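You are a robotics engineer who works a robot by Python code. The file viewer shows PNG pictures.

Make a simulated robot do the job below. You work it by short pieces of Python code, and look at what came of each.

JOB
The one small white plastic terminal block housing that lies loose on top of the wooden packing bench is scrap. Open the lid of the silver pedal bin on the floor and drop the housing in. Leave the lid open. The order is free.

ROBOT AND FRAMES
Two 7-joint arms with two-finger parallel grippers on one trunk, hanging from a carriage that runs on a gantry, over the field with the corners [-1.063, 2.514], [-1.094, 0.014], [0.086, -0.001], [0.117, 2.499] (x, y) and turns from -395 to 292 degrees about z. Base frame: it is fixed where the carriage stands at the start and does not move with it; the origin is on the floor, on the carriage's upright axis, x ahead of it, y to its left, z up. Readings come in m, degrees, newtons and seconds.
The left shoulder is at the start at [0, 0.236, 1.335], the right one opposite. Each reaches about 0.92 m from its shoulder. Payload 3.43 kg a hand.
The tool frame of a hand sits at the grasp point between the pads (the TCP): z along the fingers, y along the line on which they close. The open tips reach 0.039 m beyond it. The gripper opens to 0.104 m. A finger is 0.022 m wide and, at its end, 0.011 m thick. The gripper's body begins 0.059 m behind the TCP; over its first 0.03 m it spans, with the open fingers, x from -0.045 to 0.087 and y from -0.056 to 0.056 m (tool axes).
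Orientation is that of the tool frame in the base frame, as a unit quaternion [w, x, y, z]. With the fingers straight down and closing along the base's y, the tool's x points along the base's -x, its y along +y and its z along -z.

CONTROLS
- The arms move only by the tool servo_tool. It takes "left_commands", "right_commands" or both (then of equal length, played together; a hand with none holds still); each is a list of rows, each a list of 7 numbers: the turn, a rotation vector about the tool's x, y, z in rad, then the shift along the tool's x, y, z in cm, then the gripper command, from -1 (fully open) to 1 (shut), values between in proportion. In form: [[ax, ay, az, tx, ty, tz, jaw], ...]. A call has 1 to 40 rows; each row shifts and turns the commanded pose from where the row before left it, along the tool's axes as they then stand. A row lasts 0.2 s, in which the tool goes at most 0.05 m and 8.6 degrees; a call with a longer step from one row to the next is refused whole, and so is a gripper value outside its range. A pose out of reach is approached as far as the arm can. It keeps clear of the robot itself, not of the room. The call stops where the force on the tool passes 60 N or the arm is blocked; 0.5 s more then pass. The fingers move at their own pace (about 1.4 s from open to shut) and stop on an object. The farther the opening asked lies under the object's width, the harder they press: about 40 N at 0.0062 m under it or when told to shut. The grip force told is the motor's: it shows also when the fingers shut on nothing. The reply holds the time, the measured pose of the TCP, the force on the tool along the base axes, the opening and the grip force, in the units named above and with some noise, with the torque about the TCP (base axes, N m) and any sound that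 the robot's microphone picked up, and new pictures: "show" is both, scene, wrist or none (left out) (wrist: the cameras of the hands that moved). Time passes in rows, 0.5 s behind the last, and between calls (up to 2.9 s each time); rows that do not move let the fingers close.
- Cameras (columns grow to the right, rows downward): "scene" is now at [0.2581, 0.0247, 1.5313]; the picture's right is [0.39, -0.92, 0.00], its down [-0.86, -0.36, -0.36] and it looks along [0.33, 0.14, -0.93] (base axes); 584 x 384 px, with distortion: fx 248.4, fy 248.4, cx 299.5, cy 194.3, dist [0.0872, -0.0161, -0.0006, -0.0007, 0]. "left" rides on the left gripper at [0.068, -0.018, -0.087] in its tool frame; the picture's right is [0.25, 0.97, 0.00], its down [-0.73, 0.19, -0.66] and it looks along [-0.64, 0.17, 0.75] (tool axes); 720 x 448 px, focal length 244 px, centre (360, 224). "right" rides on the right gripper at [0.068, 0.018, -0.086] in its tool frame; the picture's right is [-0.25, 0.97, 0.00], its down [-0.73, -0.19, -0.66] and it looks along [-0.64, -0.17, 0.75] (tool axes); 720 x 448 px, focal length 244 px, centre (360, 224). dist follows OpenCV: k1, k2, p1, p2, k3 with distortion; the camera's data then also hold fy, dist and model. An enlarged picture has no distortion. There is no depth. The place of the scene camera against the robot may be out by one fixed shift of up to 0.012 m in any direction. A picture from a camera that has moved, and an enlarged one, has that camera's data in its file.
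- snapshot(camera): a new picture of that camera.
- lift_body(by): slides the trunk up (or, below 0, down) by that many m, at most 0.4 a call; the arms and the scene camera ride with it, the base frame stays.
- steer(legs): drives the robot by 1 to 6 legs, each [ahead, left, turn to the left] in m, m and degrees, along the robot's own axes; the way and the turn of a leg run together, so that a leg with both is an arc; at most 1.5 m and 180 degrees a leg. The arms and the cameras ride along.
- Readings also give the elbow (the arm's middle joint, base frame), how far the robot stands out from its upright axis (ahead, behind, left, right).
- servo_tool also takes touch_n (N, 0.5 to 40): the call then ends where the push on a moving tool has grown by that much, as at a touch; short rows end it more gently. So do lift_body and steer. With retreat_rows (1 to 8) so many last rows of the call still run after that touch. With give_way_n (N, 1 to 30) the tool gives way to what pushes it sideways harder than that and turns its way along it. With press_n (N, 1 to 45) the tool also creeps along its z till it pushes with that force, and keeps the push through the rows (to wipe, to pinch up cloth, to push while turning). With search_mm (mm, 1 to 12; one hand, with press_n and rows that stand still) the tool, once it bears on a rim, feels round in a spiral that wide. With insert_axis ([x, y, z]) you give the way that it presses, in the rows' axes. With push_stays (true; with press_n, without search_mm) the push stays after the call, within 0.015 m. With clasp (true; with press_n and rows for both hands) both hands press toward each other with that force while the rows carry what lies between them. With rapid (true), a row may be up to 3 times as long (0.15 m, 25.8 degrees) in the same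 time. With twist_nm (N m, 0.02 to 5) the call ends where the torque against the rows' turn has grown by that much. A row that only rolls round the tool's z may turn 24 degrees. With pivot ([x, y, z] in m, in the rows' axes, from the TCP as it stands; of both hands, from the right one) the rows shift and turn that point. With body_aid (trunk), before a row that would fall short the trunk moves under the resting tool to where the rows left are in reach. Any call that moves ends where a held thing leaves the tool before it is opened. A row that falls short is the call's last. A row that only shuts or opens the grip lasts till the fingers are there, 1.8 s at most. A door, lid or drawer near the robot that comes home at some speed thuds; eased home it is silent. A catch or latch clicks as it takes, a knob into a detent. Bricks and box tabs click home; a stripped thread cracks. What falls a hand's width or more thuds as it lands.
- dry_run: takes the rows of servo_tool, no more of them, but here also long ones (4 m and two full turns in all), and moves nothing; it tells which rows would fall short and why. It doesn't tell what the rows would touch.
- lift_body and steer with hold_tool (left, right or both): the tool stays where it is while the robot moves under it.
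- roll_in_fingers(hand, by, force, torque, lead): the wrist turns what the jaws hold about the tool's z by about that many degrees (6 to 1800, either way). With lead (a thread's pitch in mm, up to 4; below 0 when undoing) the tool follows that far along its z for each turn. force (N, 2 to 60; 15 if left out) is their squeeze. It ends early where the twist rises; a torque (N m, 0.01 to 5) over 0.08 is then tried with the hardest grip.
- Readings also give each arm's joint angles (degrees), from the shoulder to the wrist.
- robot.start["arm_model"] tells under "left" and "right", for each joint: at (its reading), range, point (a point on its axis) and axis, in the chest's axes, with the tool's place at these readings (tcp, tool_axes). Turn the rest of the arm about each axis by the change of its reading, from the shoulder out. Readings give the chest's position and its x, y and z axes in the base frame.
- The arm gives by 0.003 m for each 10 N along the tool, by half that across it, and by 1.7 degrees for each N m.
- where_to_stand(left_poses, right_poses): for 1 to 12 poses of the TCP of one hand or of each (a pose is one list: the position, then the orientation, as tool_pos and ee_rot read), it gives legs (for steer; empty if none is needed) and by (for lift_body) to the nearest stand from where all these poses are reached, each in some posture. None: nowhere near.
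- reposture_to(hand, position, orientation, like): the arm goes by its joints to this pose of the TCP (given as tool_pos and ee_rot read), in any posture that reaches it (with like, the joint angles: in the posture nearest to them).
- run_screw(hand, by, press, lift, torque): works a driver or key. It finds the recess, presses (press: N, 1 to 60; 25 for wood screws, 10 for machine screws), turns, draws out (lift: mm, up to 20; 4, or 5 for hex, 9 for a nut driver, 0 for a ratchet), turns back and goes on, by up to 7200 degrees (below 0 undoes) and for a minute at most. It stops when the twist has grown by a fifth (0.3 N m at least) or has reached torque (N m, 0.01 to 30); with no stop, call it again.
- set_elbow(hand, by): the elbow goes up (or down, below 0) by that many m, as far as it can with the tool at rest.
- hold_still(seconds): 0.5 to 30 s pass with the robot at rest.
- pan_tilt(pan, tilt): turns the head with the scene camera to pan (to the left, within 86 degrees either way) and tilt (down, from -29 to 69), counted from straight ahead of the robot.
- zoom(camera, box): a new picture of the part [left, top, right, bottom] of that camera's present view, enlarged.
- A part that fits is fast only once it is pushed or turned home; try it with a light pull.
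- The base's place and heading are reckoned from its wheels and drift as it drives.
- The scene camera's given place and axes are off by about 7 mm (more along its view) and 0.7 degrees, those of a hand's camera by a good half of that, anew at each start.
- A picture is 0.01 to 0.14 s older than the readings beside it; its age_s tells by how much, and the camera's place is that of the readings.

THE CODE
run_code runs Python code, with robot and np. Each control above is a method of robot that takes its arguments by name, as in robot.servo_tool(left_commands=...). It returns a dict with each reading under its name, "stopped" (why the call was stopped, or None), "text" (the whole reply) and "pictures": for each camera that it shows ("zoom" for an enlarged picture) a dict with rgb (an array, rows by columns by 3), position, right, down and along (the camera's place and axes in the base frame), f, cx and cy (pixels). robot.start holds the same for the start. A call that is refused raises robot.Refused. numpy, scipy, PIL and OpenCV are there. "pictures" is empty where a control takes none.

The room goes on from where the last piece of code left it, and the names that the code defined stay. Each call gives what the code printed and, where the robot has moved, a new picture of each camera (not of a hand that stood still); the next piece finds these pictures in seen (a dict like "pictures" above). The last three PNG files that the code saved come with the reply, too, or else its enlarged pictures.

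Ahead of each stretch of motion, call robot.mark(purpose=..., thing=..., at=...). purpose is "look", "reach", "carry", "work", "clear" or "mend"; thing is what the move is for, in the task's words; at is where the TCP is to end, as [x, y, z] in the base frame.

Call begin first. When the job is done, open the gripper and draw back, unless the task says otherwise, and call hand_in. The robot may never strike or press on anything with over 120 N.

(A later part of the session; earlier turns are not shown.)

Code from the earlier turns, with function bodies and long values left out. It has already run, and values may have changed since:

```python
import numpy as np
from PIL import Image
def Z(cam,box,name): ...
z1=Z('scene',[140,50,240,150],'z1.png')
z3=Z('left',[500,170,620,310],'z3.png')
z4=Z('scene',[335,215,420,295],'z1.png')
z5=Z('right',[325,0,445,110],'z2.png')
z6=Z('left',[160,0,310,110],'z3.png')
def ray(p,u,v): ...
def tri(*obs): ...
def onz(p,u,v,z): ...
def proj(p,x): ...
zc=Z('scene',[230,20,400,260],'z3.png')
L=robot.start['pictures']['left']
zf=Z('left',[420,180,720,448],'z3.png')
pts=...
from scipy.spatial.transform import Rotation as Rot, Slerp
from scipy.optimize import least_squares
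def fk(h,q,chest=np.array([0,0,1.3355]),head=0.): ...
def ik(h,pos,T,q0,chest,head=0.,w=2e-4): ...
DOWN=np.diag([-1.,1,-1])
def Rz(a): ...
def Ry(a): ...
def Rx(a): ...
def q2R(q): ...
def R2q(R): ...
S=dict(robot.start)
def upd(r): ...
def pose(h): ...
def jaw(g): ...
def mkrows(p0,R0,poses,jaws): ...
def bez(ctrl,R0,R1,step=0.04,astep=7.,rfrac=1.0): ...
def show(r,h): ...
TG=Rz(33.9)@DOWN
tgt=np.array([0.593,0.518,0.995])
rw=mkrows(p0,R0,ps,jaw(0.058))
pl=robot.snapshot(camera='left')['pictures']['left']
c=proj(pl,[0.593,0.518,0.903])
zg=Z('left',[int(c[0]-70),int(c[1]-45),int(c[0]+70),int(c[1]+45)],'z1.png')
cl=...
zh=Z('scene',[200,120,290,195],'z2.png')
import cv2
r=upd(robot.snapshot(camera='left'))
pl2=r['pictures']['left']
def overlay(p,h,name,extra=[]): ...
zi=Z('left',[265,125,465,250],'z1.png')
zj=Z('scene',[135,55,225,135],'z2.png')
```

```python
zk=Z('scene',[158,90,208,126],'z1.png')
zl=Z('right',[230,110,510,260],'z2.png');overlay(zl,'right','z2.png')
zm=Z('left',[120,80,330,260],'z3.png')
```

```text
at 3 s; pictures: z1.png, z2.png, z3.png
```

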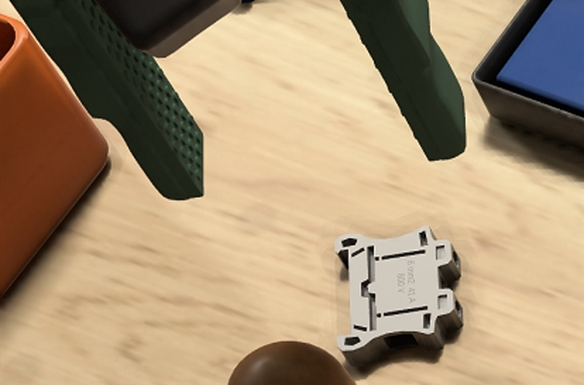

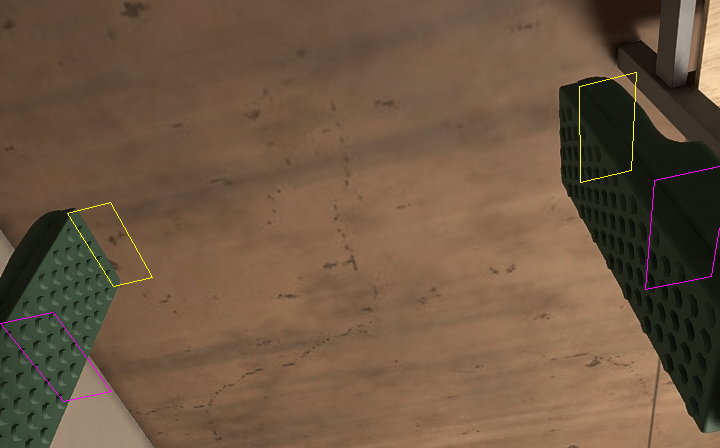

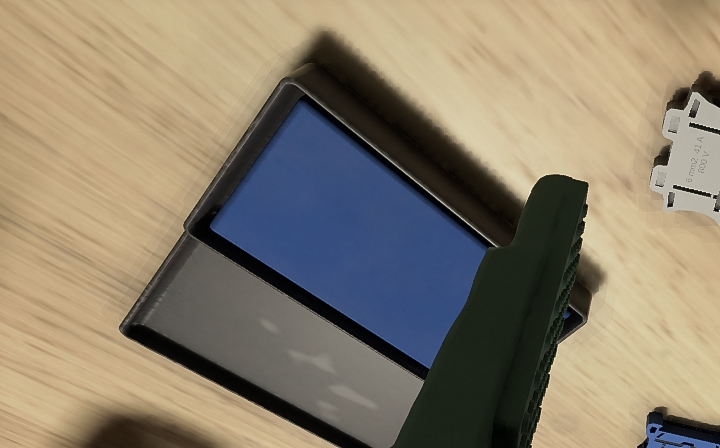

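```python
CI={'scene':0,'left':1,'right':2}
def corr(p,cam,X):
    x=X[6*CI[cam]:6*CI[cam]+6];M=np.array([p['right'],p['down'],p['along']]).T
    M2=M@Rot.from_rotvec(x[3:]).as_matrix();q=dict(p)
    q['position']=np.array(p['position'])+M@x[:3];q['right'],q['down'],q['along']=M2.T
    return q
L0=(np.array(robot.start['left_tool_pos']),q2R(robot.start['left_ee_rot']));L1=pose('left');R0_=pose('right')
# fixed points: (cam,pic,u,v,tool pose,gap,sx,sy,sigma px)
FIX=[('left',zi,187,102,L1,.0575,1,-1,3),('left',zi,558,192,L1,.0575,1,1,3),('left',zi,508,294,L1,.0575,-1,1,3),
('left',z3,17,31,L0,.104,1,1,5),('left',L,275,135,L0,.104,1,-1,1.5),
('right',zl,75,209,R0_,.104,1,-1,2.5),('right',zl,118,281,R0_,.104,-1,-1,2.5),('right',zl,560,88,R0_,.104,1,1,2.5),('right',zl,562,184,R0_,.104,-1,1,2.5),
('scene',zk,203,196,L1,.0575,1,1,3),('scene',zk,203,136,L1,.0575,-1,1,3),('scene',zk,430,160,L1,.0575,1,-1,3)]
LM={k:[('scene',*v[0],3),('left',*v[1],6),('left',zg,*cl[k],4)] for k,v in pts.items()}
LM['knob']=[('scene',z1,258,293,2),('left',z3,478,208,6),('left',pl,441,12,3)]
LM['bcentre']=[('scene',z4,316,193,2),('right',z5,364,177,2),('left',z6,268,168,2)]
LM['tab+']=[('scene',z4,311,50,2),('right',z5,438,369,2),('left',z6,364,401,2)]
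LM['tab-']=[('scene',z4,377,72,2),('right',z5,360,391,2),('left',z6,271,381,3)]
LM['corner']=[('scene',zc,271,321,2),('left',L,326,46,1.5)]
LM['pen']=[('scene',zh,406,217,4),('left',zf,216,8,4)]
def BA():
    ks=list(LM);x0=np.r_[np.zeros(21),np.concatenate([tri(*[o[1:4] for o in LM[k]])[0] for k in ks])]
    sg=np.r_[[.006,.006,.008],[.01]*3,[.004]*3,[.006]*3,[.004]*3,[.006]*3,.0007,.0007,.0007]
    def f(X):
        res=list(X[:21]/sg)
        for cam,p,u,v,(P,R),g,sx,sy,s in FIX:
            w=P+R@np.array([sx*(.011+X[18]),sy*(g/2+X[19]),.039+X[20]]);res+=list((proj(corr(p,cam,X),w)-[u,v])/s)
        for i,k in enumerate(ks):
            for cam,p,u,v,s in LM[k]:res+=list((proj(corr(p,cam,X),X[21+3*i:24+3*i])-[u,v])/s)
        return np.array(res)
    s=least_squares(f,x0,x_scale=0.001,loss='soft_l1');X=s.x
    sd=np.sqrt(np.diag(np.linalg.inv(s.jac.T@s.jac)))
    print('rms',np.sqrt(np.mean(s.fun**2)),'max',np.abs(s.fun).max())
    for c,i in CI.items():print(c,X[6*i:6*i+3]*1000,np.degrees(X[6*i+3:6*i+6]))
    print(X[18:21]*1000)
    out={k:X[21+3*i:24+3*i] for i,k in enumerate(ks)}
    for i,k in enumerate(ks):print(k,(out[k]*1000).round(1),(sd[21+3*i:24+3*i]*1000).round(1))
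    return X,out
X,W=BA()
zt=np.mean([W[k][2] for k in pts]);zgc=corr(zg,'left',X)
O={k:onz(zgc,u,v,zt) for k,(u,v) in dict(nf=(549,185),ff=(477,398),nt=(316,195),ft=(291,305),nmid=(520,205),fmid=(460,372),ns=(375,136),fs=(315,371)).items()}
P,R=L1
for k,v in O.items():print(k,v*1000,'tool',(R.T@(v-P)*1000).round(1))
```

```text
rms 1.017134563854957 max 5.877596791561094
scene [ 1.089  1.995 14.267] [ 0.324 -0.646  0.204]
left [-5.352 -5.982 -1.726] [-0.407  0.548 -0.039]
right [ 6.664 -0.76   3.157] [ 0.275 -0.165 -0.16 ]
[-0.376  1.068 -0.164]
near foot [571.5 524.1 898.5] [0.9 1.2 2.1]
far foot [601.5 544.3 897.6] [1.2 1.6 2.5]
near sh [585.8 507.7 898.8] [0.9 1.1 2. ]
far sh [610.8 524.6 898.3] [1.1 1.4 2.3]
near tower [593.4 507.1 898.6] [1.  1.2 2.1]
far tower [608.4 517.3 897.9] [1.1 1.3 2.2]
knob [520.8 482.7 955.1] [1.2 1.4 2.4]
bcentre [ 542.9 -234.8  390. ] [ 4.4  4.4 12.5]
tab+ [ 685.5 -198.5  353. ] [ 6.1  4.6 14.7]
tab- [ 685.9 -263.   358.4] [ 6.1  5.1 14.8]
corner [416.8  94.1 899.1] [ 2.9  2.2 19.5]
pen [565.4 269.5 844.8] [23.2 19.  48.9]
nf [568.4 526.7 898.3] tool [15.6 19.2 98.3]
ff [598.3 547.3 898.3] tool [-20.7  19.7  98.2]
nt [595.3 504.9 898.3] tool [  5.4 -13.9  98.2]
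ft [610.2 514.8 898.3] tool [-12.5 -13.9  98.1]
nmid [573.4 526.2 898.3] tool [11.8 16.  98.3]
fmid [597.5 541.7 898.3] tool [-16.9  15.5  98.2]
ns [583.1 504.4 898.3] tool [15.8 -7.5 98.2]
fs [615.2 525.7 898.3] tool [-22.7  -7.6  98.2]
at 3 s; pictures: none, as the robot has not moved
```

```python
P,R=pose('left');c=P+R@np.array([-0.0032,0.0028,0]);print(c)
zs=[0.985,0.970,0.955,0.944,0.939,0.936,0.934,0.9325,0.931,0.9295,0.928,0.9265,0.925]
ps=[(np.r_[P[:2]+(c[:2]-P[:2])*min(1,(i+1)/2),z],TG) for i,z in enumerate(zs)]
rw=mkrows(P,R,ps,jaw(0.058))+[[0,0,0,0,0,-0.12,jaw(0.058)]]
robot.mark(purpose='reach',thing='white terminal block housing',at=[float(c[0]),float(c[1]),0.930])
r=upd(robot.servo_tool(left_commands=rw,touch_n=2.5,retreat_rows=1));show(r,'left')
zn=Z('left',[265,110,465,250],'z1.png');zo=Z('scene',[165,95,220,140],'z2.png')
```

```text
[0.593 0.523 0.997]
stopped None t 7.6
  tool_pos [0.593, 0.5201, 0.9326]
  ee_rot [-0.001, -0.294, 0.956, 0.001]
  ft_force [0.0, 0.9, 0.0]
  wrist_torque [0.02, 0.03, -0.02]
  finger_gap 0.0575
  grasp_force 0.0
  joint angles [25.6, 49.5, 14.3, 24.1, 146.1, 106.7, 154.6]
  elbow [0.2543, 0.3592, 1.1995]
at 8 s; pictures: scene, left, z1.png, z2.png
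```

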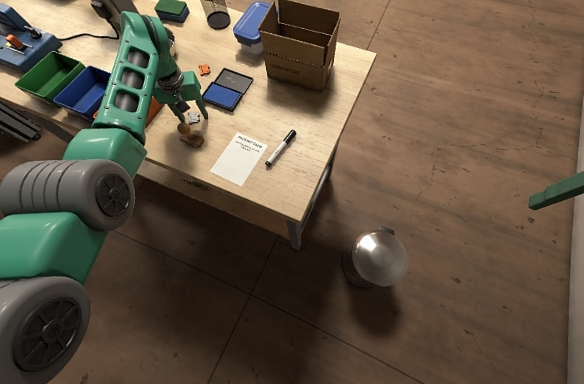

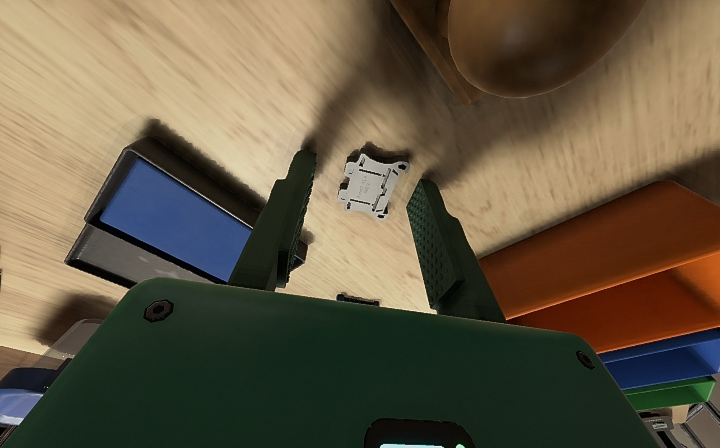

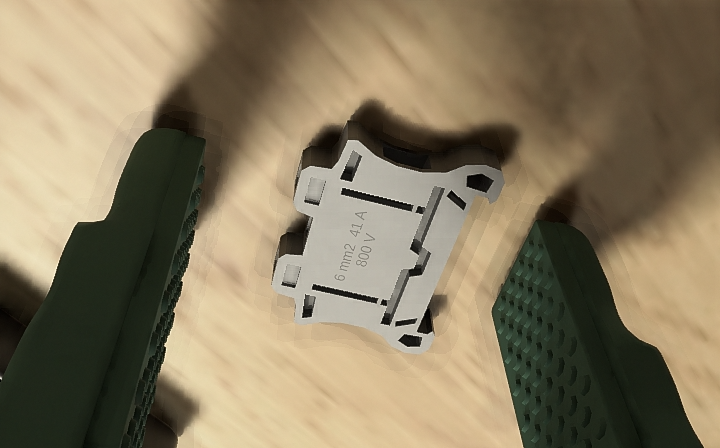

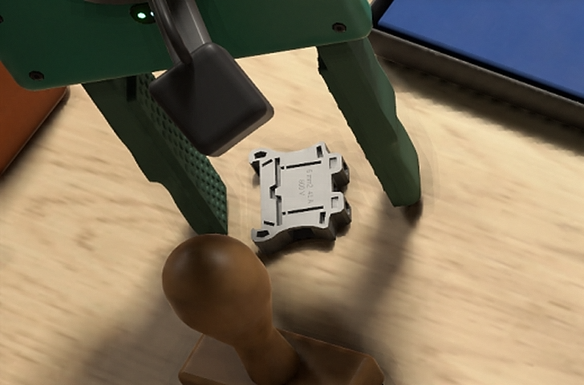

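```python
print(r['text'])
cl2={'near foot':(479,182),'far foot':(410,341),'near sh':(352,165),'far sh':(308,306),'near tower':(315,190),'far tower':(291,274)}
for k in pts:LM[k].append(('left',zn,*cl2[k],3))
L2=pose('left');X,W=BA()
P,R=L2
zt=np.mean([W[k][2] for k in pts]);znc=corr(zn,'left',X)
for k,(u,v) in dict(nf=(502,181),ff=(433,343),nt=(295,190),ft=(273,272)).items():print(k,(R.T@(onz(znc,u,v,zt)-P)*1000).round(1))
```

```text
time: 7.6
left_tool_pos: [0.593, 0.5201, 0.9326]
left_ee_rot: [-0.001, -0.294, 0.956, 0.001]
left_ft_force: [0.0, 0.9, 0.0]
left_wrist_torque: [0.02, 0.03, -0.02]
left_finger_gap: 0.0575
left_grasp_force: 0.0
left_joint angles: [25.6, 49.5, 14.3, 24.1, 146.1, 106.7, 154.6]
left_elbow: [0.2543, 0.3592, 1.1995]
right_tool_pos: [0.5265, -0.3106, 1.1797]
right_ee_rot: [0.0, 0.0, 1.0, 0.0]
right_ft_force: [0.2, 0.8, 0.0]
right_wrist_torque: [-0.01, 0.02, -0.03]
right_finger_gap: 0.104
right_grasp_force: 0.2
right_joint angles: [8.2, 10.7, 90.9, 16.3, 106.5, 163.1, 98.3]
right_elbow: [0.1795, -0.2614, 1.251]
left joints allow a turn about the tool's z of: [330.0, -20.0]
a touch in row 11; it went on from row 14
trunk travel left (down, up): [-0.355, 0.285]
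robot x, y, heading: [0.0026, 0.0045, 0.2]
stands out: [0.657, 0.099, 0.581, 0.378]
chest position: [0.0, -0.0003, 1.3413]
chest axes: [[1.0, 0.0, 0.0], [0.0, 1.0, 0.0], [0.0, 0.0, 1.0]]
head pan, tilt: [23.0, 68.8]
rms 0.9810184569237606 max 5.880969712383073
scene [ 0.866  4.289 12.84 ] [ 0.513 -0.522  0.107]
left [-4.678 -6.168 -2.881] [-0.575  0.346 -0.205]
right [ 6.63  -1.06   2.749] [ 0.121 -0.149 -0.138]
[-0.343  1.2   -0.161]
near foot [571.8 524.  898.2] [0.8 1.2 2.1]
far foot [602.2 544.5 897.3] [1.1 1.6 2.4]
near sh [586.  507.3 898.8] [0.9 1.1 2.1]
far sh [611.3 524.4 898.2] [1.1 1.3 2.2]
near tower [593.8 506.8 898.6] [0.9 1.1 2.1]
far tower [608.9 517.  897.9] [1.1 1.2 2.1]
knob [520.5 482.2 955.3] [1.1 1.3 2.4]
bcentre [ 544.1 -235.4  397. ] [ 3.4  4.1 11.3]
tab+ [ 685.8 -199.3  361. ] [ 5.   4.2 13.4]
tab- [ 686.  -263.4  366.9] [ 5.   4.8 13.4]
corner [417.3  93.2 897.1] [ 3.   2.2 20.1]
pen [564.4 267.3 848.6] [23.6 19.2 49.4]
nf [16.4 18.6 34.5]
ff [-20.5  19.2  34.4]
nt [  5.7 -15.   34.4]
ft [-11.9 -15.2  34.3]
at 8 s; pictures: none, as the robot has not moved
```

```python
robot.mark(purpose='reach',thing='white terminal block housing',at=[0.594,0.522,0.9315])
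r=upd(robot.servo_tool(left_commands=[[0,0,0,-0.2,0.1,0.12,jaw(0.04)],[0,0,0,0,0,0,1],[0,0,0,0,0,0,1]]));show(r,'left')
zn2=Z('left',[265,110,465,250],'z1.png')
```

```text
stopped None t 9.0
  tool_pos [0.595, 0.5231, 0.9336]
  ee_rot [-0.001, -0.294, 0.956, 0.001]
  ft_force [0.4, -0.9, 0.1]
  wrist_torque [-0.04, 0.01, 0.0]
  finger_gap 0.0
  grasp_force 32.7
  joint angles [25.7, 50.5, 13.4, 23.6, 146.3, 106.1, 154.7]
  elbow [0.258, 0.3606, 1.1998]
at 9 s; pictures: scene, left, z1.png
```

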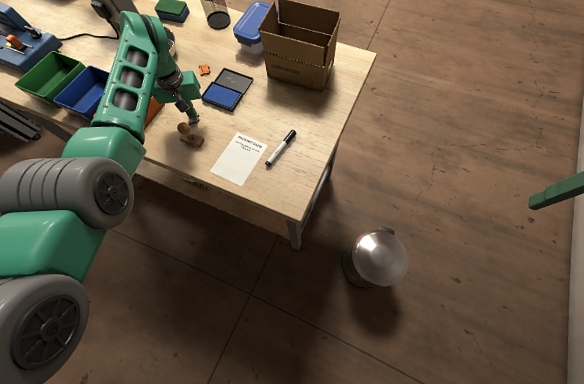

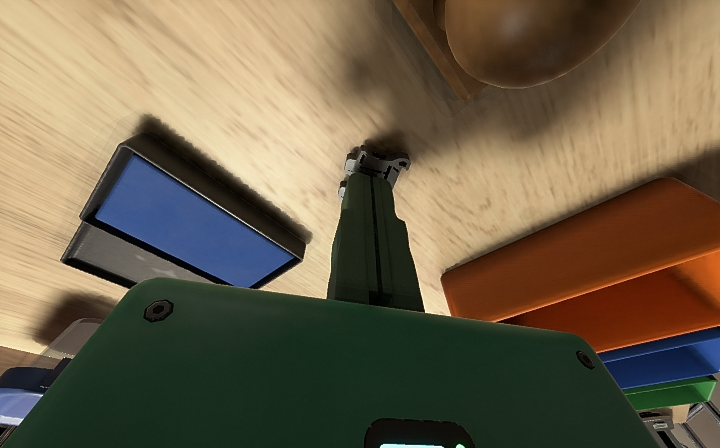

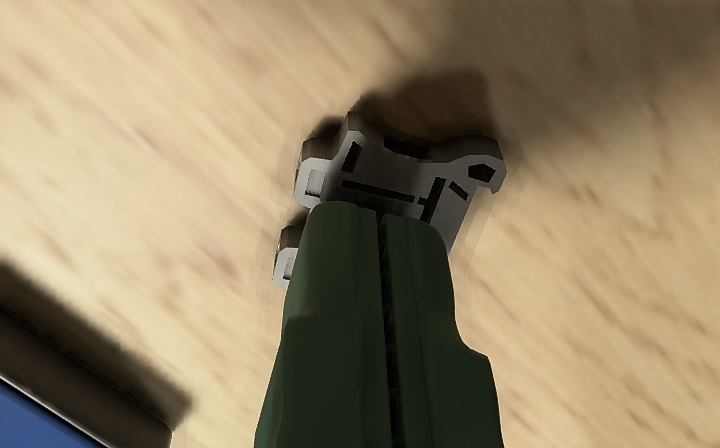

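```python
print(r['text'])
zo2=Z('scene',[165,95,220,140],'z2.png')
zp=Z('left',[300,130,440,330],'z3.png')
L3=pose('left')
def tipdir(p,u,v,pose_,cam='left',x=0.011,useX=True):
    q=corr(p,cam,X) if useX else p
    o,d=ray(q,u,v);P,R=pose_;o=R.T@(o-P);d=R.T@d
    return ((o+d*(x-o[0])/d[0])*1000).round(1)
for ux in (False,True):
    print('open',tipdir(z3,17,31,L0,useX=ux),tipdir(L,275,135,L0,useX=ux))
    print('57',tipdir(zi,187,102,L1,useX=ux),tipdir(zi,558,192,L1,useX=ux),tipdir(zi,508,294,L1,x=-.011,useX=ux))
    print('57',tipdir(zn,205,139,L2,useX=ux),tipdir(zn,540,221,L2,useX=ux),tipdir(zn,492,311,L2,x=-.011,useX=ux))
    print('0',tipdir(zn2,376,211,L3,useX=ux),tipdir(zn2,385,214,L3,useX=ux))
```

```text
time: 9.0
left_tool_pos: [0.595, 0.5231, 0.9336]
left_ee_rot: [-0.001, -0.294, 0.956, 0.001]
left_ft_force: [0.4, -0.9, 0.1]
left_mean force: [-0.27, 0.15, 0.08]
left_wrist_torque: [-0.04, 0.01, 0.0]
left_finger_gap: 0.0
left_grasp_force: 32.7
left_joint angles: [25.7, 50.5, 13.4, 23.6, 146.3, 106.1, 154.7]
left_elbow: [0.258, 0.3606, 1.1998]
right_tool_pos: [0.5265, -0.3106, 1.1797]
right_ee_rot: [0.0, 0.0, 1.0, 0.0]
right_ft_force: [0.2, 0.6, -0.7]
right_mean force: [-0.17, -0.31, -0.12]
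right_wrist_torque: [0.02, -0.02, 0.02]
right_finger_gap: 0.104
right_grasp_force: 0.2
right_joint angles: [8.2, 10.7, 90.9, 16.3, 106.5, 163.1, 98.3]
right_elbow: [0.1795, -0.2614, 1.251]
left joints allow a turn about the tool's z of: [330.0, -20.0]
trunk travel left (down, up): [-0.355, 0.285]
robot x, y, heading: [0.0026, 0.0045, 0.2]
stands out: [0.658, 0.099, 0.583, 0.378]
chest position: [0.0, -0.0003, 1.3413]
chest axes: [[1.0, 0.0, 0.0], [0.0, 1.0, 0.0], [0.0, 0.0, 1.0]]
head pan, tilt: [23.0, 68.8]
open [11.  51.  36.7] [ 11.  -49.2  38.2]
57 [ 11.  -24.   28.3] [11.  31.6 27.8] [-11.   32.9  31.2]
57 [ 11.  -25.4  25. ] [11.  29.5 24.5] [-11.   30.5  28.7]
0 [11.   2.  18.1] [11.   3.4 17.9]
open [11.  51.3 47.3] [ 11.  -56.3  47.8]
57 [ 11.  -29.7  37.7] [11.  30.1 37.6] [-11.   30.6  38.6]
57 [ 11.  -31.2  34.3] [11.  28.  34.4] [-11.   28.2  36.1]
0 [11.  -1.8 27.2] [11.  -0.2 26.9]
at 9 s; pictures: z2.png, z3.png
```

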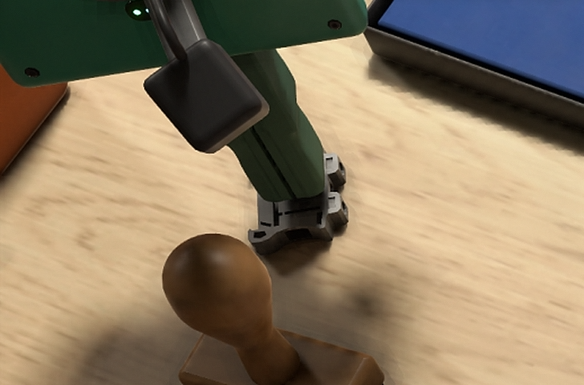

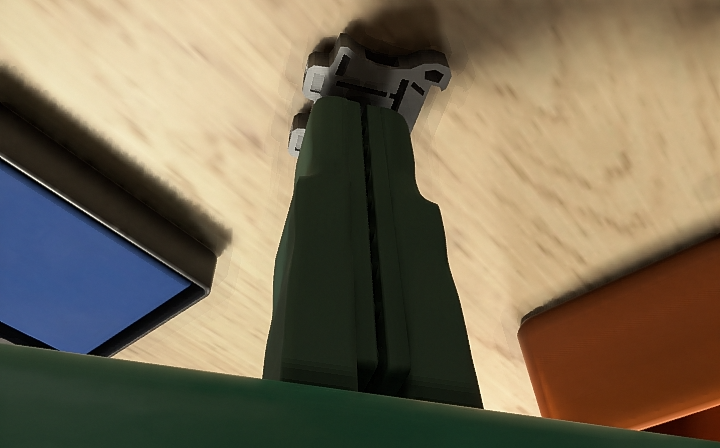

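```python
FIX+= [('left',zn,205,139,L2,.0575,1,-1,6),('left',zn,540,221,L2,.0575,1,1,6),('left',zn,492,311,L2,.0575,-1,1,6),
('left',zn2,376,211,L3,0,1,-1,6),('left',zn2,385,214,L3,0,1,1,6),('scene',zo2,295,199,L3,0,1,1,3),('scene',zo,227,234,L2,.0575,1,1,3),('scene',zo,393,206,L2,.0575,1,-1,3)]
FIX=[f[:-1]+(max(f[-1],6),) if f[1] is zi else f for f in FIX]
for k in pts:LM[k][-1]=LM[k][-1][:-1]+(5,)
def BA(verbose=True):
    ks=list(LM);x0=np.r_[np.zeros(22),np.concatenate([tri(*[o[1:4] for o in LM[k]])[0] for k in ks])]
    sg=np.r_[[.005,.005,.008],[.01]*3,[.003]*3,[.006]*3,[.003]*3,[.006]*3,.0007,.0007,.0007,.1]
    def f(X):
        res=list(X[:22]/sg)
        for cam,p,u,v,(P,R),g,sx,sy,s in FIX:
            w=P+R@np.array([sx*(.011+X[18]),sy*(g/2+X[19]),.039+X[20]-(0.19+X[21])*(0.104-g)]);res+=list((proj(corr(p,cam,X),w)-[u,v])/s)
        for i,k in enumerate(ks):
            for cam,p,u,v,s in LM[k]:res+=list((proj(corr(p,cam,X),X[22+3*i:25+3*i])-[u,v])/s)
        return np.array(res)
    s=least_squares(f,x0,x_scale=0.001,loss='soft_l1');X=s.x
    sd=np.sqrt(np.diag(np.linalg.inv(s.jac.T@s.jac)))
    print('rms',np.sqrt(np.mean(s.fun**2)),'max',np.abs(s.fun).max())
    for c,i in CI.items():print(c,X[6*i:6*i+3]*1000,np.degrees(X[6*i+3:6*i+6]))
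    print(X[18:21]*1000,'slope',0.19+X[21])
    out={k:X[22+3*i:25+3*i] for i,k in enumerate(ks)}
    for i,k in enumerate(ks):print(k,(out[k]*1000).round(1),(sd[22+3*i:25+3*i]*1000).round(1))
    return X,out
LM.pop('pen',None)
X,W=BA()
zt=np.mean([W[k][2] for k in pts]);P,R=L3;znc=corr(zn2,'left',X)
for k,(u,v) in dict(nf=(505,171),nt=(295,182),ft=(273,265),ns=(352,130)).items():print(k,(R.T@(onz(znc,u,v,zt)-P)*1000).round(1))
P,R=L2;znc=corr(zn,'left',X)
for k,(u,v) in dict(nf=(502,181),ff=(433,343),nt=(295,190),ft=(273,272),nmid=(474,198),fmid=(418,322)).items():
    w=onz(znc,u,v,zt);print(k,w,(L3[1].T@(w-L3[0])*1000).round(1))
```

```text
rms 0.6572037027646007 max 2.239331659438357
scene [ 1.248 -0.662  7.323] [ 0.355 -0.663  0.126]
left [-4.158 -0.967 -6.718] [-0.443  0.502 -0.15 ]
right [ 6.314 -1.222  3.531] [ 0.129 -0.054 -0.106]
[-0.4    0.874 -0.093] slope 0.17799202503219683
near foot [571.6 525.2 905.1] [0.9 1.3 2.3]
far foot [601.7 545.6 904.2] [1.1 1.7 2.6]
near sh [585.8 508.7 905.5] [0.9 1.2 2.3]
far sh [611.  525.7 904.9] [1.1 1.5 2.4]
near tower [593.5 508.1 905.3] [0.9 1.3 2.3]
far tower [608.5 518.4 904.6] [1.1 1.4 2.3]
knob [520.7 483.5 962.1] [1.1 1.4 2.6]
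bcentre [ 544.3 -234.5  398.1] [ 3.5  3.8 11.2]
tab+ [ 686.4 -198.1  361.4] [ 5.   3.8 13.1]
tab- [ 686.3 -262.2  367.7] [ 5.1  4.4 13.4]
corner [417.7  94.7 903.4] [ 2.9  2.1 19. ]
nf [18.7 19.7 28.8]
nt [  7.8 -13.9  28.7]
ft [ -9.7 -14.1  28.7]
ns [19.2 -7.1 28.7]
nf [0.569 0.527 0.905] [19.2 18.2 28.8]
ff [0.599 0.548 0.905] [-17.5  18.8  28.7]
nt [0.596 0.506 0.905] [  8.5 -15.2  28.7]
ft [0.611 0.515 0.905] [ -8.9 -15.4  28.6]
nmid [0.574 0.527 0.905] [15.  14.8 28.8]
fmid [0.598 0.542 0.905] [-13.2  14.2  28.7]
at 9 s; pictures: none, as the robot has not moved
```

```python
j=jaw(0.044)
rw=[[0,0,0,0,0.05,-0.2,j]]+[[0,0,0,0,0,0,j]]*3+[[0,0,0,0,0,0.2,j]]*2+[[0,0,0,0,0,0.14,j]]*7
robot.mark(purpose='mend',thing='white terminal block housing',at=[0.595,0.523,0.928])
r=upd(robot.servo_tool(left_commands=rw,touch_n=2.5));print(r['text'])
zn3=Z('left',[290,120,440,250],'z1.png');zo3=Z('scene',[165,95,220,140],'z2.png')
```

```text
time: 11.4
left_tool_pos: [0.5943, 0.5236, 0.9291]
left_ee_rot: [-0.001, -0.294, 0.956, 0.001]
left_ft_force: [0.5, 0.2, 0.7]
left_wrist_torque: [0.0, -0.02, -0.01]
left_finger_gap: 0.0445
left_grasp_force: 0.1
left_joint angles: [25.8, 51.1, 12.4, 23.4, 146.8, 105.2, 155.1]
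left_elbow: [0.26, 0.3603, 1.2035]
right_tool_pos: [0.5265, -0.3105, 1.1796]
right_ee_rot: [0.0, 0.0, 1.0, 0.0]
right_ft_force: [0.2, 0.2, -0.9]
right_wrist_torque: [0.0, 0.02, 0.02]
right_finger_gap: 0.104
right_grasp_force: 0.0
right_joint angles: [8.2, 10.7, 90.9, 16.3, 106.5, 163.1, 98.3]
right_elbow: [0.1795, -0.2614, 1.251]
left joints allow a turn about the tool's z of: [330.0, -20.0]
trunk travel left (down, up): [-0.355, 0.285]
robot x, y, heading: [0.0026, 0.0045, 0.2]
stands out: [0.658, 0.099, 0.584, 0.378]
chest position: [0.0, -0.0003, 1.3413]
chest axes: [[1.0, 0.0, 0.0], [0.0, 1.0, 0.0], [0.0, 0.0, 1.0]]
head pan, tilt: [23.0, 68.8]
stopped in row 9 (left hand): the force on the tool changed by as much as was asked; the commanded pose now lies on the row's line, as far along as the tool got
at 11 s; pictures: scene, left, z1.png, z2.png
```

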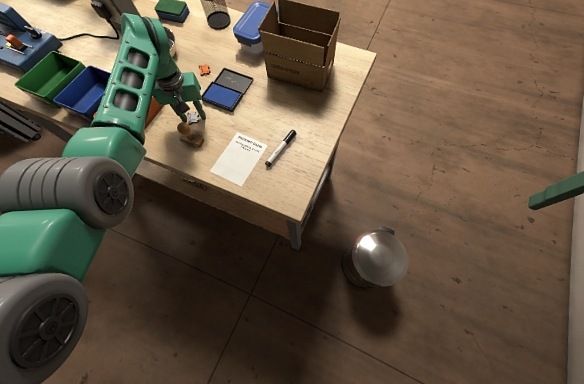

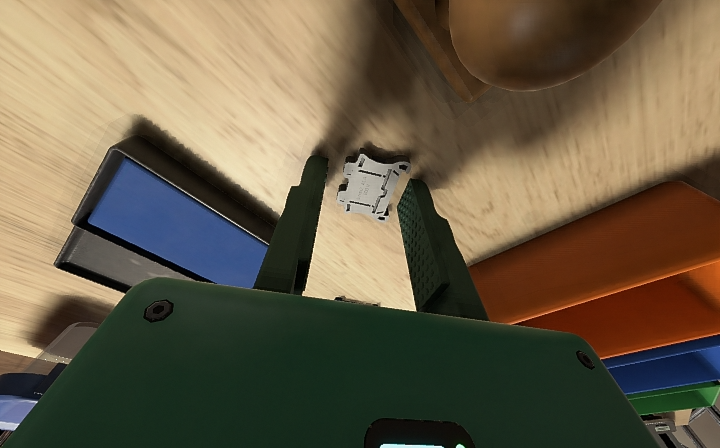

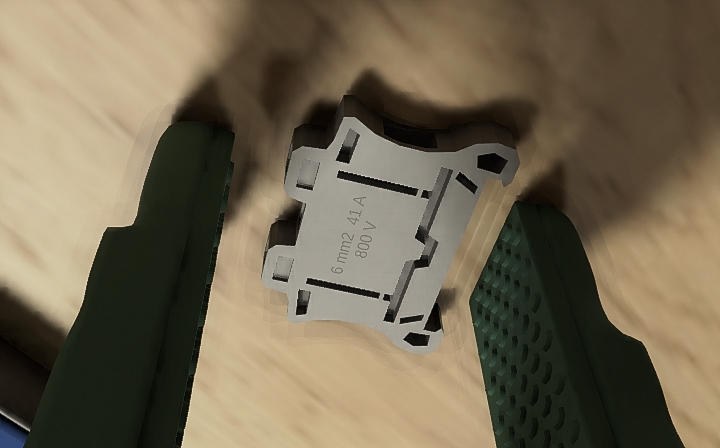

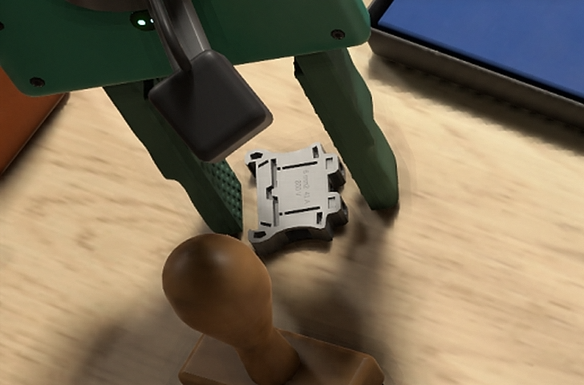

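```python
robot.mark(purpose='reach',thing='white terminal block housing',at=[0.594,0.523,0.9275])
r=upd(robot.servo_tool(left_commands=[[0,0,0,0,0,0.15,1],[0,0,0,0,0,0,1],[0,0,0,0,0,0,1]]));show(r,'left')
zn4=Z('left',[290,120,440,250],'z1.png')
```

```text
stopped None t 12.4
  tool_pos [0.5953, 0.5249, 0.927]
  ee_rot [-0.001, -0.294, 0.956, 0.001]
  ft_force [0.6, -0.2, 0.6]
  wrist_torque [-0.02, -0.02, -0.04]
  finger_gap 0.0291
  grasp_force 31.9
  joint angles [25.9, 51.4, 11.9, 23.2, 147.0, 104.8, 155.2]
  elbow [0.26, 0.3603, 1.2035]
at 12 s; pictures: scene, left, z1.png
```

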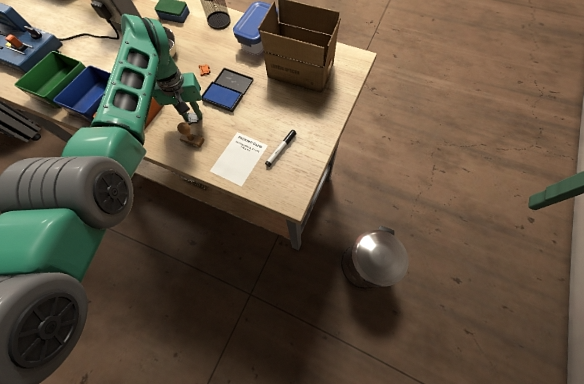

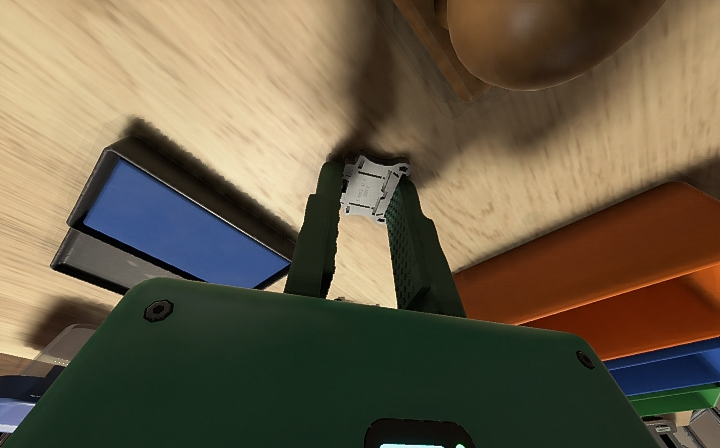

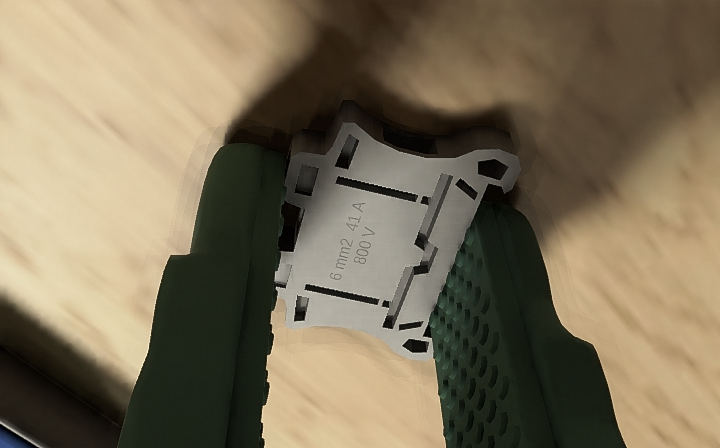

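```python
P,R=pose('left');TW=Rz(-48)@DOWN;wait=np.array([0.228,-0.017,1.02])
ps=bez([P,[P[0],P[1],1.12],[0.56,0.22,1.09],wait],R,TW,step=0.04,astep=6)
q=np.array(S['left_joint angles']);ch=np.array(S['chest position'])
for p,T in ps:
    q,e,er=ik('left',p,T,q,ch);J=fk('left',q,ch)[2]
    print(p,q.round(0),round(e,4),J[3],'knob d',round(np.linalg.norm(p[:2]-[.5207,.4835]),3))
rw=mkrows(P,R,ps,1)
print(robot.dry_run(left_commands=rw)['text'])
```

```text
[0.595 0.524 0.941] [ 26.  50.  14.  24. 146. 107. 153.] 0.0 [0.258 0.36  1.203] knob d 0.085
[0.594 0.519 0.97 ] [ 25.  46.  21.  25. 142. 114. 147.] 0.0 [0.254 0.356 1.203] knob d 0.082
[0.591 0.502 1.005] [ 24.  41.  30.  27. 138. 122. 139.] 0.0 [0.247 0.347 1.202] knob d 0.073
[0.585 0.475 1.032] [ 22.  34.  39.  29. 133. 129. 132.] 0.0 [0.238 0.333 1.198] knob d 0.065
[0.575 0.442 1.05 ] [ 20.  27.  48.  31. 129. 136. 126.] 0.0 [0.226 0.316 1.193] knob d 0.069
[0.563 0.407 1.062] [ 17.  20.  56.  33. 125. 141. 121.] 0.0 [0.212 0.3   1.187] knob d 0.088
[0.549 0.371 1.069] [ 14.  12.  64.  35. 122. 145. 116.] 0.0 [0.195 0.284 1.182] knob d 0.116
[0.533 0.335 1.073] [ 11.   5.  71.  37. 120. 148. 113.] 0.0 [0.177 0.269 1.177] knob d 0.149
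[0.515 0.301 1.074] [  7.  -2.  77.  40. 118. 150. 110.] 0.0 [0.158 0.255 1.171] knob d 0.183
[0.495 0.267 1.073] [  4. -10.  81.  43. 116. 152. 108.] 0.0 [0.137 0.244 1.166] knob d 0.218
[0.474 0.234 1.07 ] [ -0. -17.  85.  47. 115. 153. 107.] 0.0 [0.116 0.235 1.161] knob d 0.254
[0.452 0.202 1.067] [ -4. -24.  88.  51. 115. 154. 106.] 0.0 [0.096 0.228 1.156] knob d 0.29
[0.428 0.171 1.063] [ -9. -31.  90.  56. 115. 154. 106.] 0.0 [0.075 0.224 1.151] knob d 0.326
[0.403 0.141 1.058] [-13. -36.  90.  61. 115. 154. 106.] 0.0 [0.056 0.223 1.146] knob d 0.362
[0.377 0.112 1.052] [-18. -41.  90.  66. 115. 154. 107.] 0.0 [0.038 0.223 1.141] knob d 0.398
[0.35  0.084 1.046] [-23. -45.  89.  71. 115. 154. 108.] 0.0 [0.022 0.226 1.136] knob d 0.434
[0.321 0.058 1.04 ] [-29. -49.  87.  76. 116. 153. 110.] 0.0 [0.008 0.231 1.132] knob d 0.47
[0.292 0.033 1.034] [-35. -51.  85.  80. 116. 152. 112.] 0.0 [-0.002  0.237  1.127] knob d 0.505
[0.262 0.008 1.027] [-41. -52.  83.  83. 117. 151. 115.] 0.0 [-0.009  0.244  1.123] knob d 0.541
[ 0.239 -0.009  1.022] [-46. -53.  81.  85. 118. 151. 117.] 0.0 [-0.012  0.248  1.119] knob d 0.567
[ 0.228 -0.017  1.02 ] [-48. -53.  81.  86. 118. 150. 118.] 0.0 [-0.013  0.25   1.118] knob d 0.58
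every row is in reach
at 12 s; pictures: scene
```

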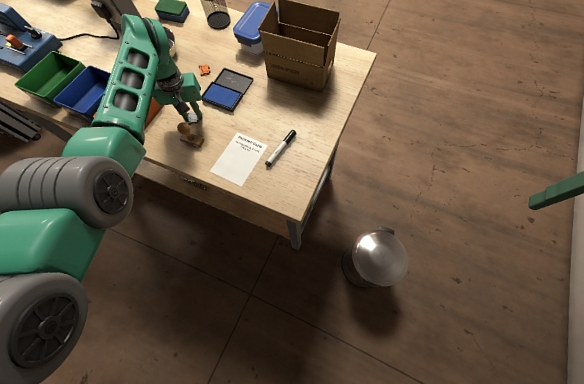

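```python
robot.mark(purpose='carry',thing='white terminal block housing',at=wait.tolist())
r=upd(robot.servo_tool(left_commands=rw));print(r['text'])
L4=pose('left');pl4=robot.snapshot(camera='left')['pictures']['left']
c=proj(corr(pl4,'left',X),W['bcentre']);print(c)
zq=Z('left',[int(c[0]-80),int(max(0,c[1]-70)),int(c[0]+80),int(c[1]+60)],'z1.png')
```

```text
time: 17.1
left_tool_pos: [0.2257, -0.016, 1.0206]
left_ee_rot: [-0.001, 0.407, 0.914, 0.001]
left_ft_force: [-0.5, 0.2, -0.3]
left_wrist_torque: [0.02, 0.01, 0.02]
left_finger_gap: 0.0291
left_grasp_force: 40.6
left_joint angles: [-48.1, -43.8, 66.0, 93.6, 112.2, 156.7, 112.3]
left_elbow: [-0.009, 0.2482, 1.109]
right_tool_pos: [0.5265, -0.3105, 1.1796]
right_ee_rot: [0.0, 0.0, 1.0, 0.0]
right_ft_force: [-0.3, 0.1, 0.0]
right_wrist_torque: [-0.02, 0.0, -0.02]
right_finger_gap: 0.104
right_grasp_force: 0.1
right_joint angles: [8.2, 8.7, 87.2, 22.2, 105.6, 164.1, 97.4]
right_elbow: [0.1783, -0.2642, 1.2501]
left joints allow a turn about the tool's z of: [290.0, -60.0]
trunk travel left (down, up): [-0.348, 0.292]
robot x, y, heading: [0.0026, 0.0045, 0.2]
stands out: [0.579, 0.163, 0.409, 0.378]
chest position: [0.0012, -0.0007, 1.3578]
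chest axes: [[1.0, 0.0, 0.0], [0.0, 1.0, 0.0], [0.0, 0.0, 1.0]]
head pan, tilt: [23.0, 68.8]
[356.289 187.874]
at 17 s; pictures: scene, left, z1.png
```

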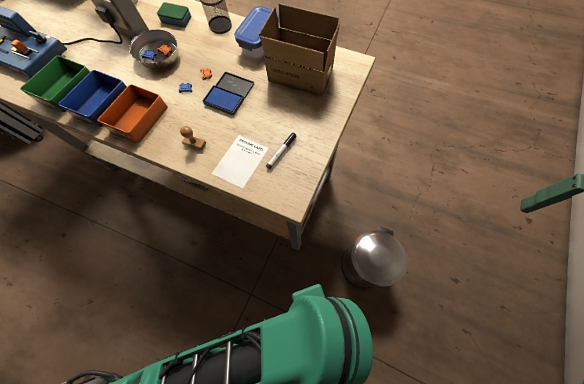

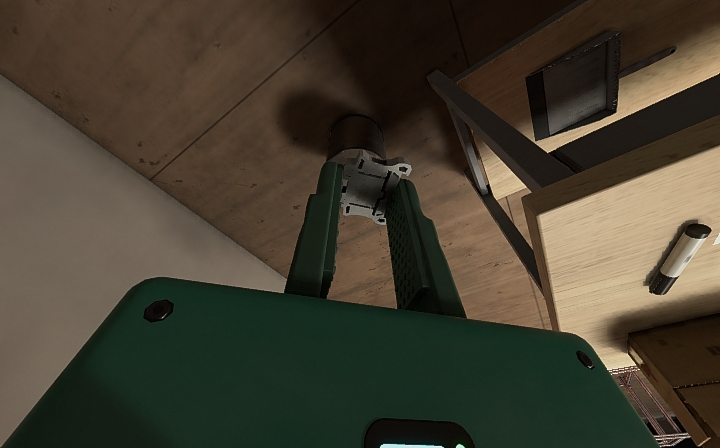

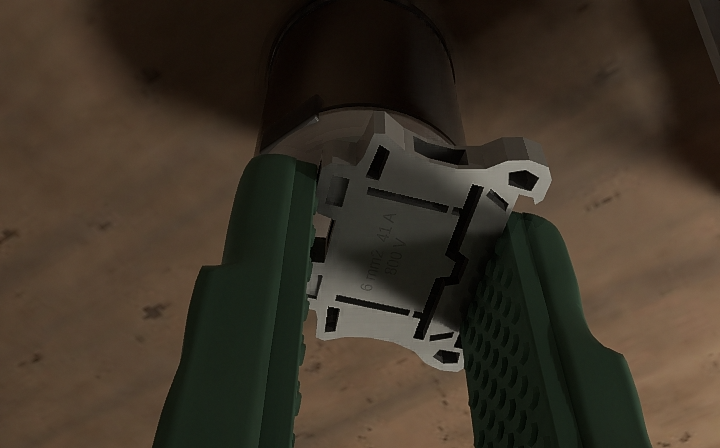

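```python
H=np.array([0.422,-0.236,0.364])
def arcpose(a,tilt0=5,back=0.02):
    T=Ry(-a-tilt0)@DOWN;tip=H+Ry(-a)@np.array([0.253,0,0]);return tip-T[:,2]*back,T
rp=[[*map(float,p),*R2q(T)] for p,T in [arcpose(a) for a in (0,30,60,90,105)]]
TD=Rz(-46)@Ry(-20)@DOWN
lp=[[0.54,-0.23,0.48,*R2q(TD)]]
w=robot.where_to_stand(right_poses=rp,left_poses=lp);print(w['text'])
w=robot.where_to_stand(right_poses=rp);print(w['text'])
for zc_ in (0.987,1.01):
  for head in (0,5):
    ch=np.array([0.083,0,zc_]);q=np.array([0,30,20,30,20,-70,20.])
    p,T=arcpose(0);q,e,er=ik('right',p,T,q,ch,head);print(zc_,head,'R',q.round(0),round(e,4))
    q,e,er=ik('left',np.array(lp[0][:3]),TD,np.array([-46,20,20,30,150,80,150.]),ch,head);print('   L',q.round(0),round(e,4),fk('left',q,ch,head)[2][[2,3,5]].tolist())
zr=Z('scene',[335,215,420,295],'z1.png')
```

```text
legs: None
by: None
legs: [[0.0825, -0.001, 0.0], [0.0, 0.0, 30.0]]
by: -0.3
0.987 0 R [  0.  34.  13.  22.  21. -75.  21.] 0.0
   L [-46.  23.  24.  37. 159.  76. 158.] 0.0 [[0.12773440139804365, 0.19045273969367765, 0.8384608473761611], [0.22906855192515535, 0.08731913480092265, 0.7569902423779546], [0.4890384798994135, -0.17722819630607078, 0.6815650272925527]]
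0.987 5 R [  5.  23.  21.  28.  23. -79.  22.] 0.0
   L [-49.  29.  21.  33. 160.  73. 157.] 0.0 [[0.11819770747963504, 0.18118754216944313, 0.845135479008549], [0.22424162059473168, 0.0786859906150483, 0.7690386300581518], [0.4890361511068987, -0.17722597486117792, 0.6815654416444425]]
1.01 0 R [  0.  47.  -4.  18.  18. -66.  18.] 0.0
   L [-46.  26.  21.  34. 161.  71. 160.] 0.0 [[0.13261625684558992, 0.18548476194775754, 0.8646485953670616], [0.23305554513910826, 0.08326185471140504, 0.7809524986645295], [0.48903716934999475, -0.17722681612699773, 0.6815658820339687]]
1.01 5 R [  5.  29.  14.  24.  20. -73.  20.] 0.0
   L [-49.  32.  17.  30. 162.  69. 159.] 0.0 [[0.12413021470284383, 0.17545384570989914, 0.8729642724889456], [0.22925455819112323, 0.07384108350095436, 0.7944382961344506], [0.4890336481548113, -0.17722356979046844, 0.6815665824904532]]
at 17 s; pictures: scene, z1.png
```

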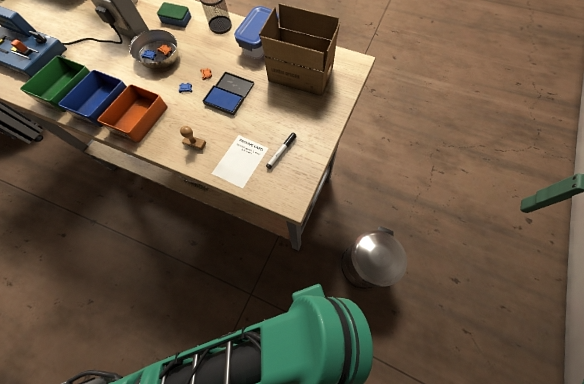

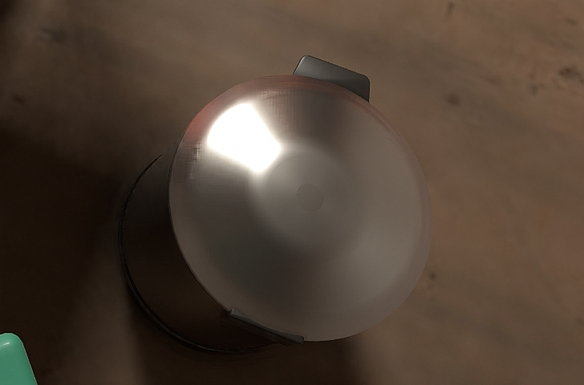

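```python
def eq(p,T,h,dz=0.348):return Rz(-h)@(np.array(p)-[0.083,0,0])+[0,0,dz],Rz(-h)@T
for h in (0,5,10,15):
    p,T=eq(*arcpose(0),h);P,R=pose('right')
    print(h,'R',robot.dry_run(right_commands=mkrows(P,R,[(p+[0,0,0.1],T),(p,T)],-1))['text'])
    p,T=eq(lp[0][:3],TD,h);P,R=pose('left')
    print(h,'L',robot.dry_run(left_commands=mkrows(P,R,[(p+[0,0,0.15],T),(p,T)],1))['text'])
for h in (0,5,10):
    rp2=[[*map(float,p),*R2q(T)] for p,T in [eq(*arcpose(a),h) for a in (0,30,60,90,105)]]
    print(h,[robot.where_to_stand(right_poses=[x])['text'].replace('\n',' ') for x in rp2])
```

```text
0 R every row is in reach
0 L every row is in reach
5 R every row is in reach
5 L every row is in reach
10 R every row is in reach
10 L every row is in reach
15 R every row is in reach
15 L left hand would fall short: row 2 (row 2: joint 5 at its end (1 is at the shoulder); short by 0.005 m and 0.0 degrees; another posture of the arm reaches the last pose; with body_aid the robot looks for a place from which the rows are in reach)
0 ['legs: [[0.0825, -0.001, 0.0]] by: -0.2', 'legs: [] by: 0.0', 'legs: [] by: 0.0', 'legs: [] by: 0.0', 'legs: [] by: 0.0']
5 ['legs: [[0.0825, -0.001, 0.0]] by: -0.1', 'legs: [] by: 0.0', 'legs: [] by: 0.0', 'legs: [] by: 0.0', 'legs: [] by: 0.0']
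10 ['legs: [[0.0825, -0.001, 0.0]] by: -0.1', 'legs: [] by: 0.0', 'legs: [] by: 0.0', 'legs: [] by: 0.0', 'legs: [] by: 0.0']
at 17 s; pictures: scene
```

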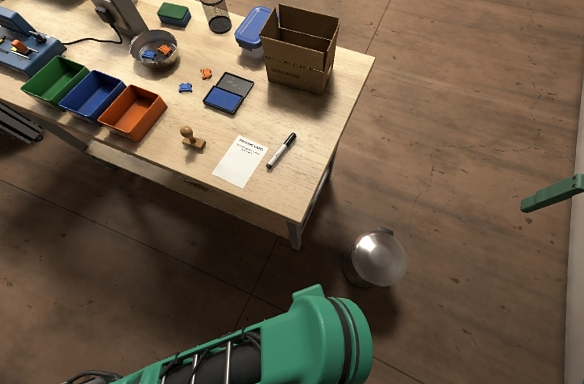

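```python
robot.mark(purpose='reach',thing='lid of the silver pedal bin',at=[0.63,-0.26,0.835])
r=upd(robot.steer(legs=[[0.08,0,5]]));print(r['stopped'],r['robot x, y, heading'],r['left_tool_pos'],r['right_tool_pos'],r['trunk travel left (down, up)'])
r=upd(robot.lift_body(by=-0.345));print(r['text'])
```

```text
None [0.0823, 0.0037, 4.7] [0.3072, 0.0076, 1.0196] [0.6308, -0.2632, 1.1806] [-0.37, 0.27]
time: 23.4
left_tool_pos: [0.3061, 0.0068, 0.6771]
left_ee_rot: [-0.002, 0.369, 0.929, 0.002]
left_ft_force: [0.6, -0.4, -0.2]
left_wrist_torque: [0.0, 0.0, 0.02]
left_finger_gap: 0.0291
left_grasp_force: 39.9
left_joint angles: [-48.1, -42.4, 63.5, 94.9, 111.7, 157.3, 111.9]
left_elbow: [0.05, 0.2501, 0.761]
right_tool_pos: [0.6293, -0.263, 0.8377]
right_ee_rot: [0.001, -0.042, 0.999, -0.001]
right_ft_force: [-0.7, 0.9, -0.5]
right_wrist_torque: [-0.03, -0.01, 0.0]
right_finger_gap: 0.104
right_grasp_force: 0.1
right_joint angles: [8.2, 8.2, 85.9, 24.3, 104.8, 165.0, 96.6]
right_elbow: [0.2793, -0.2424, 0.9051]
trunk travel left (down, up): [-0.025, 0.615]
robot x, y, heading: [0.0827, 0.0037, 4.7]
stands out: [0.578, 0.161, 0.407, 0.377]
chest position: [0.0803, 0.0035, 1.0171]
chest axes: [[0.9965, 0.0831, 0.0], [-0.0831, 0.9965, 0.0], [0.0, 0.0, 1.0]]
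head pan, tilt: [23.0, 68.8]
at 23 s; pictures: scene, right, left
```

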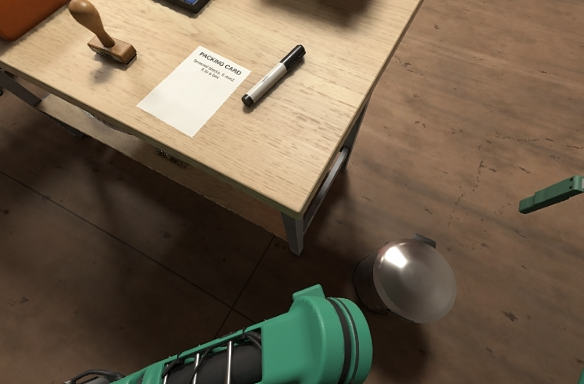

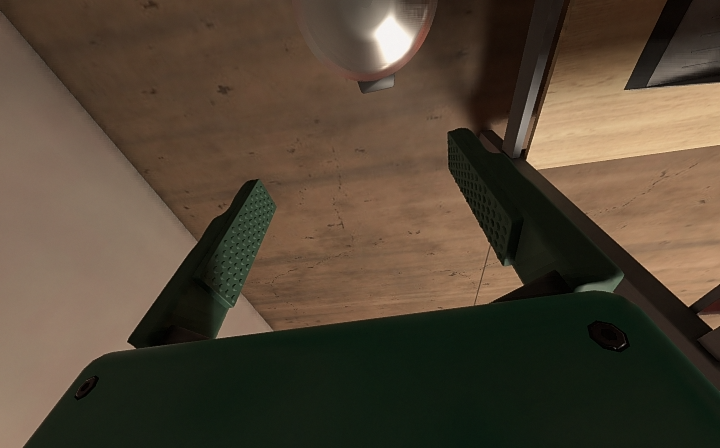

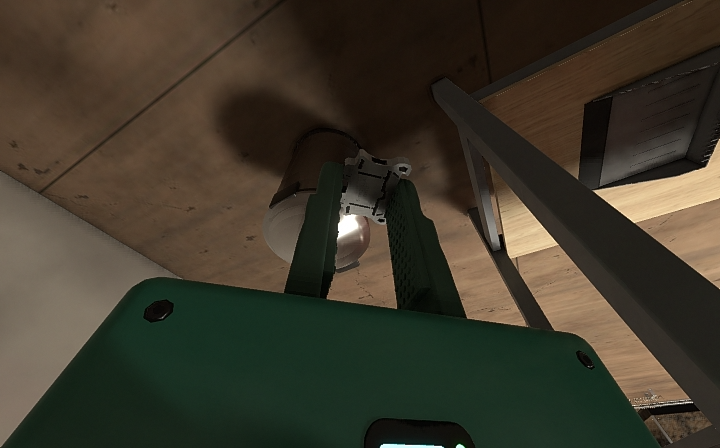

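```python
def ZB(cam,box,name,g=0.6):
    p=robot.zoom(camera=cam,box=box)['pictures']['zoom']
    Image.fromarray((255*(p['rgb']/255.)**g).astype(np.uint8)).save(name);return p
y1=ZB('scene',[345,228,465,328],'z1.png')
y2=ZB('right',[310,15,440,100],'z2.png')
y3=ZB('left',[250,160,390,280],'z3.png')
```

```text
at 23 s; pictures: z1.png, z2.png, z3.png
```

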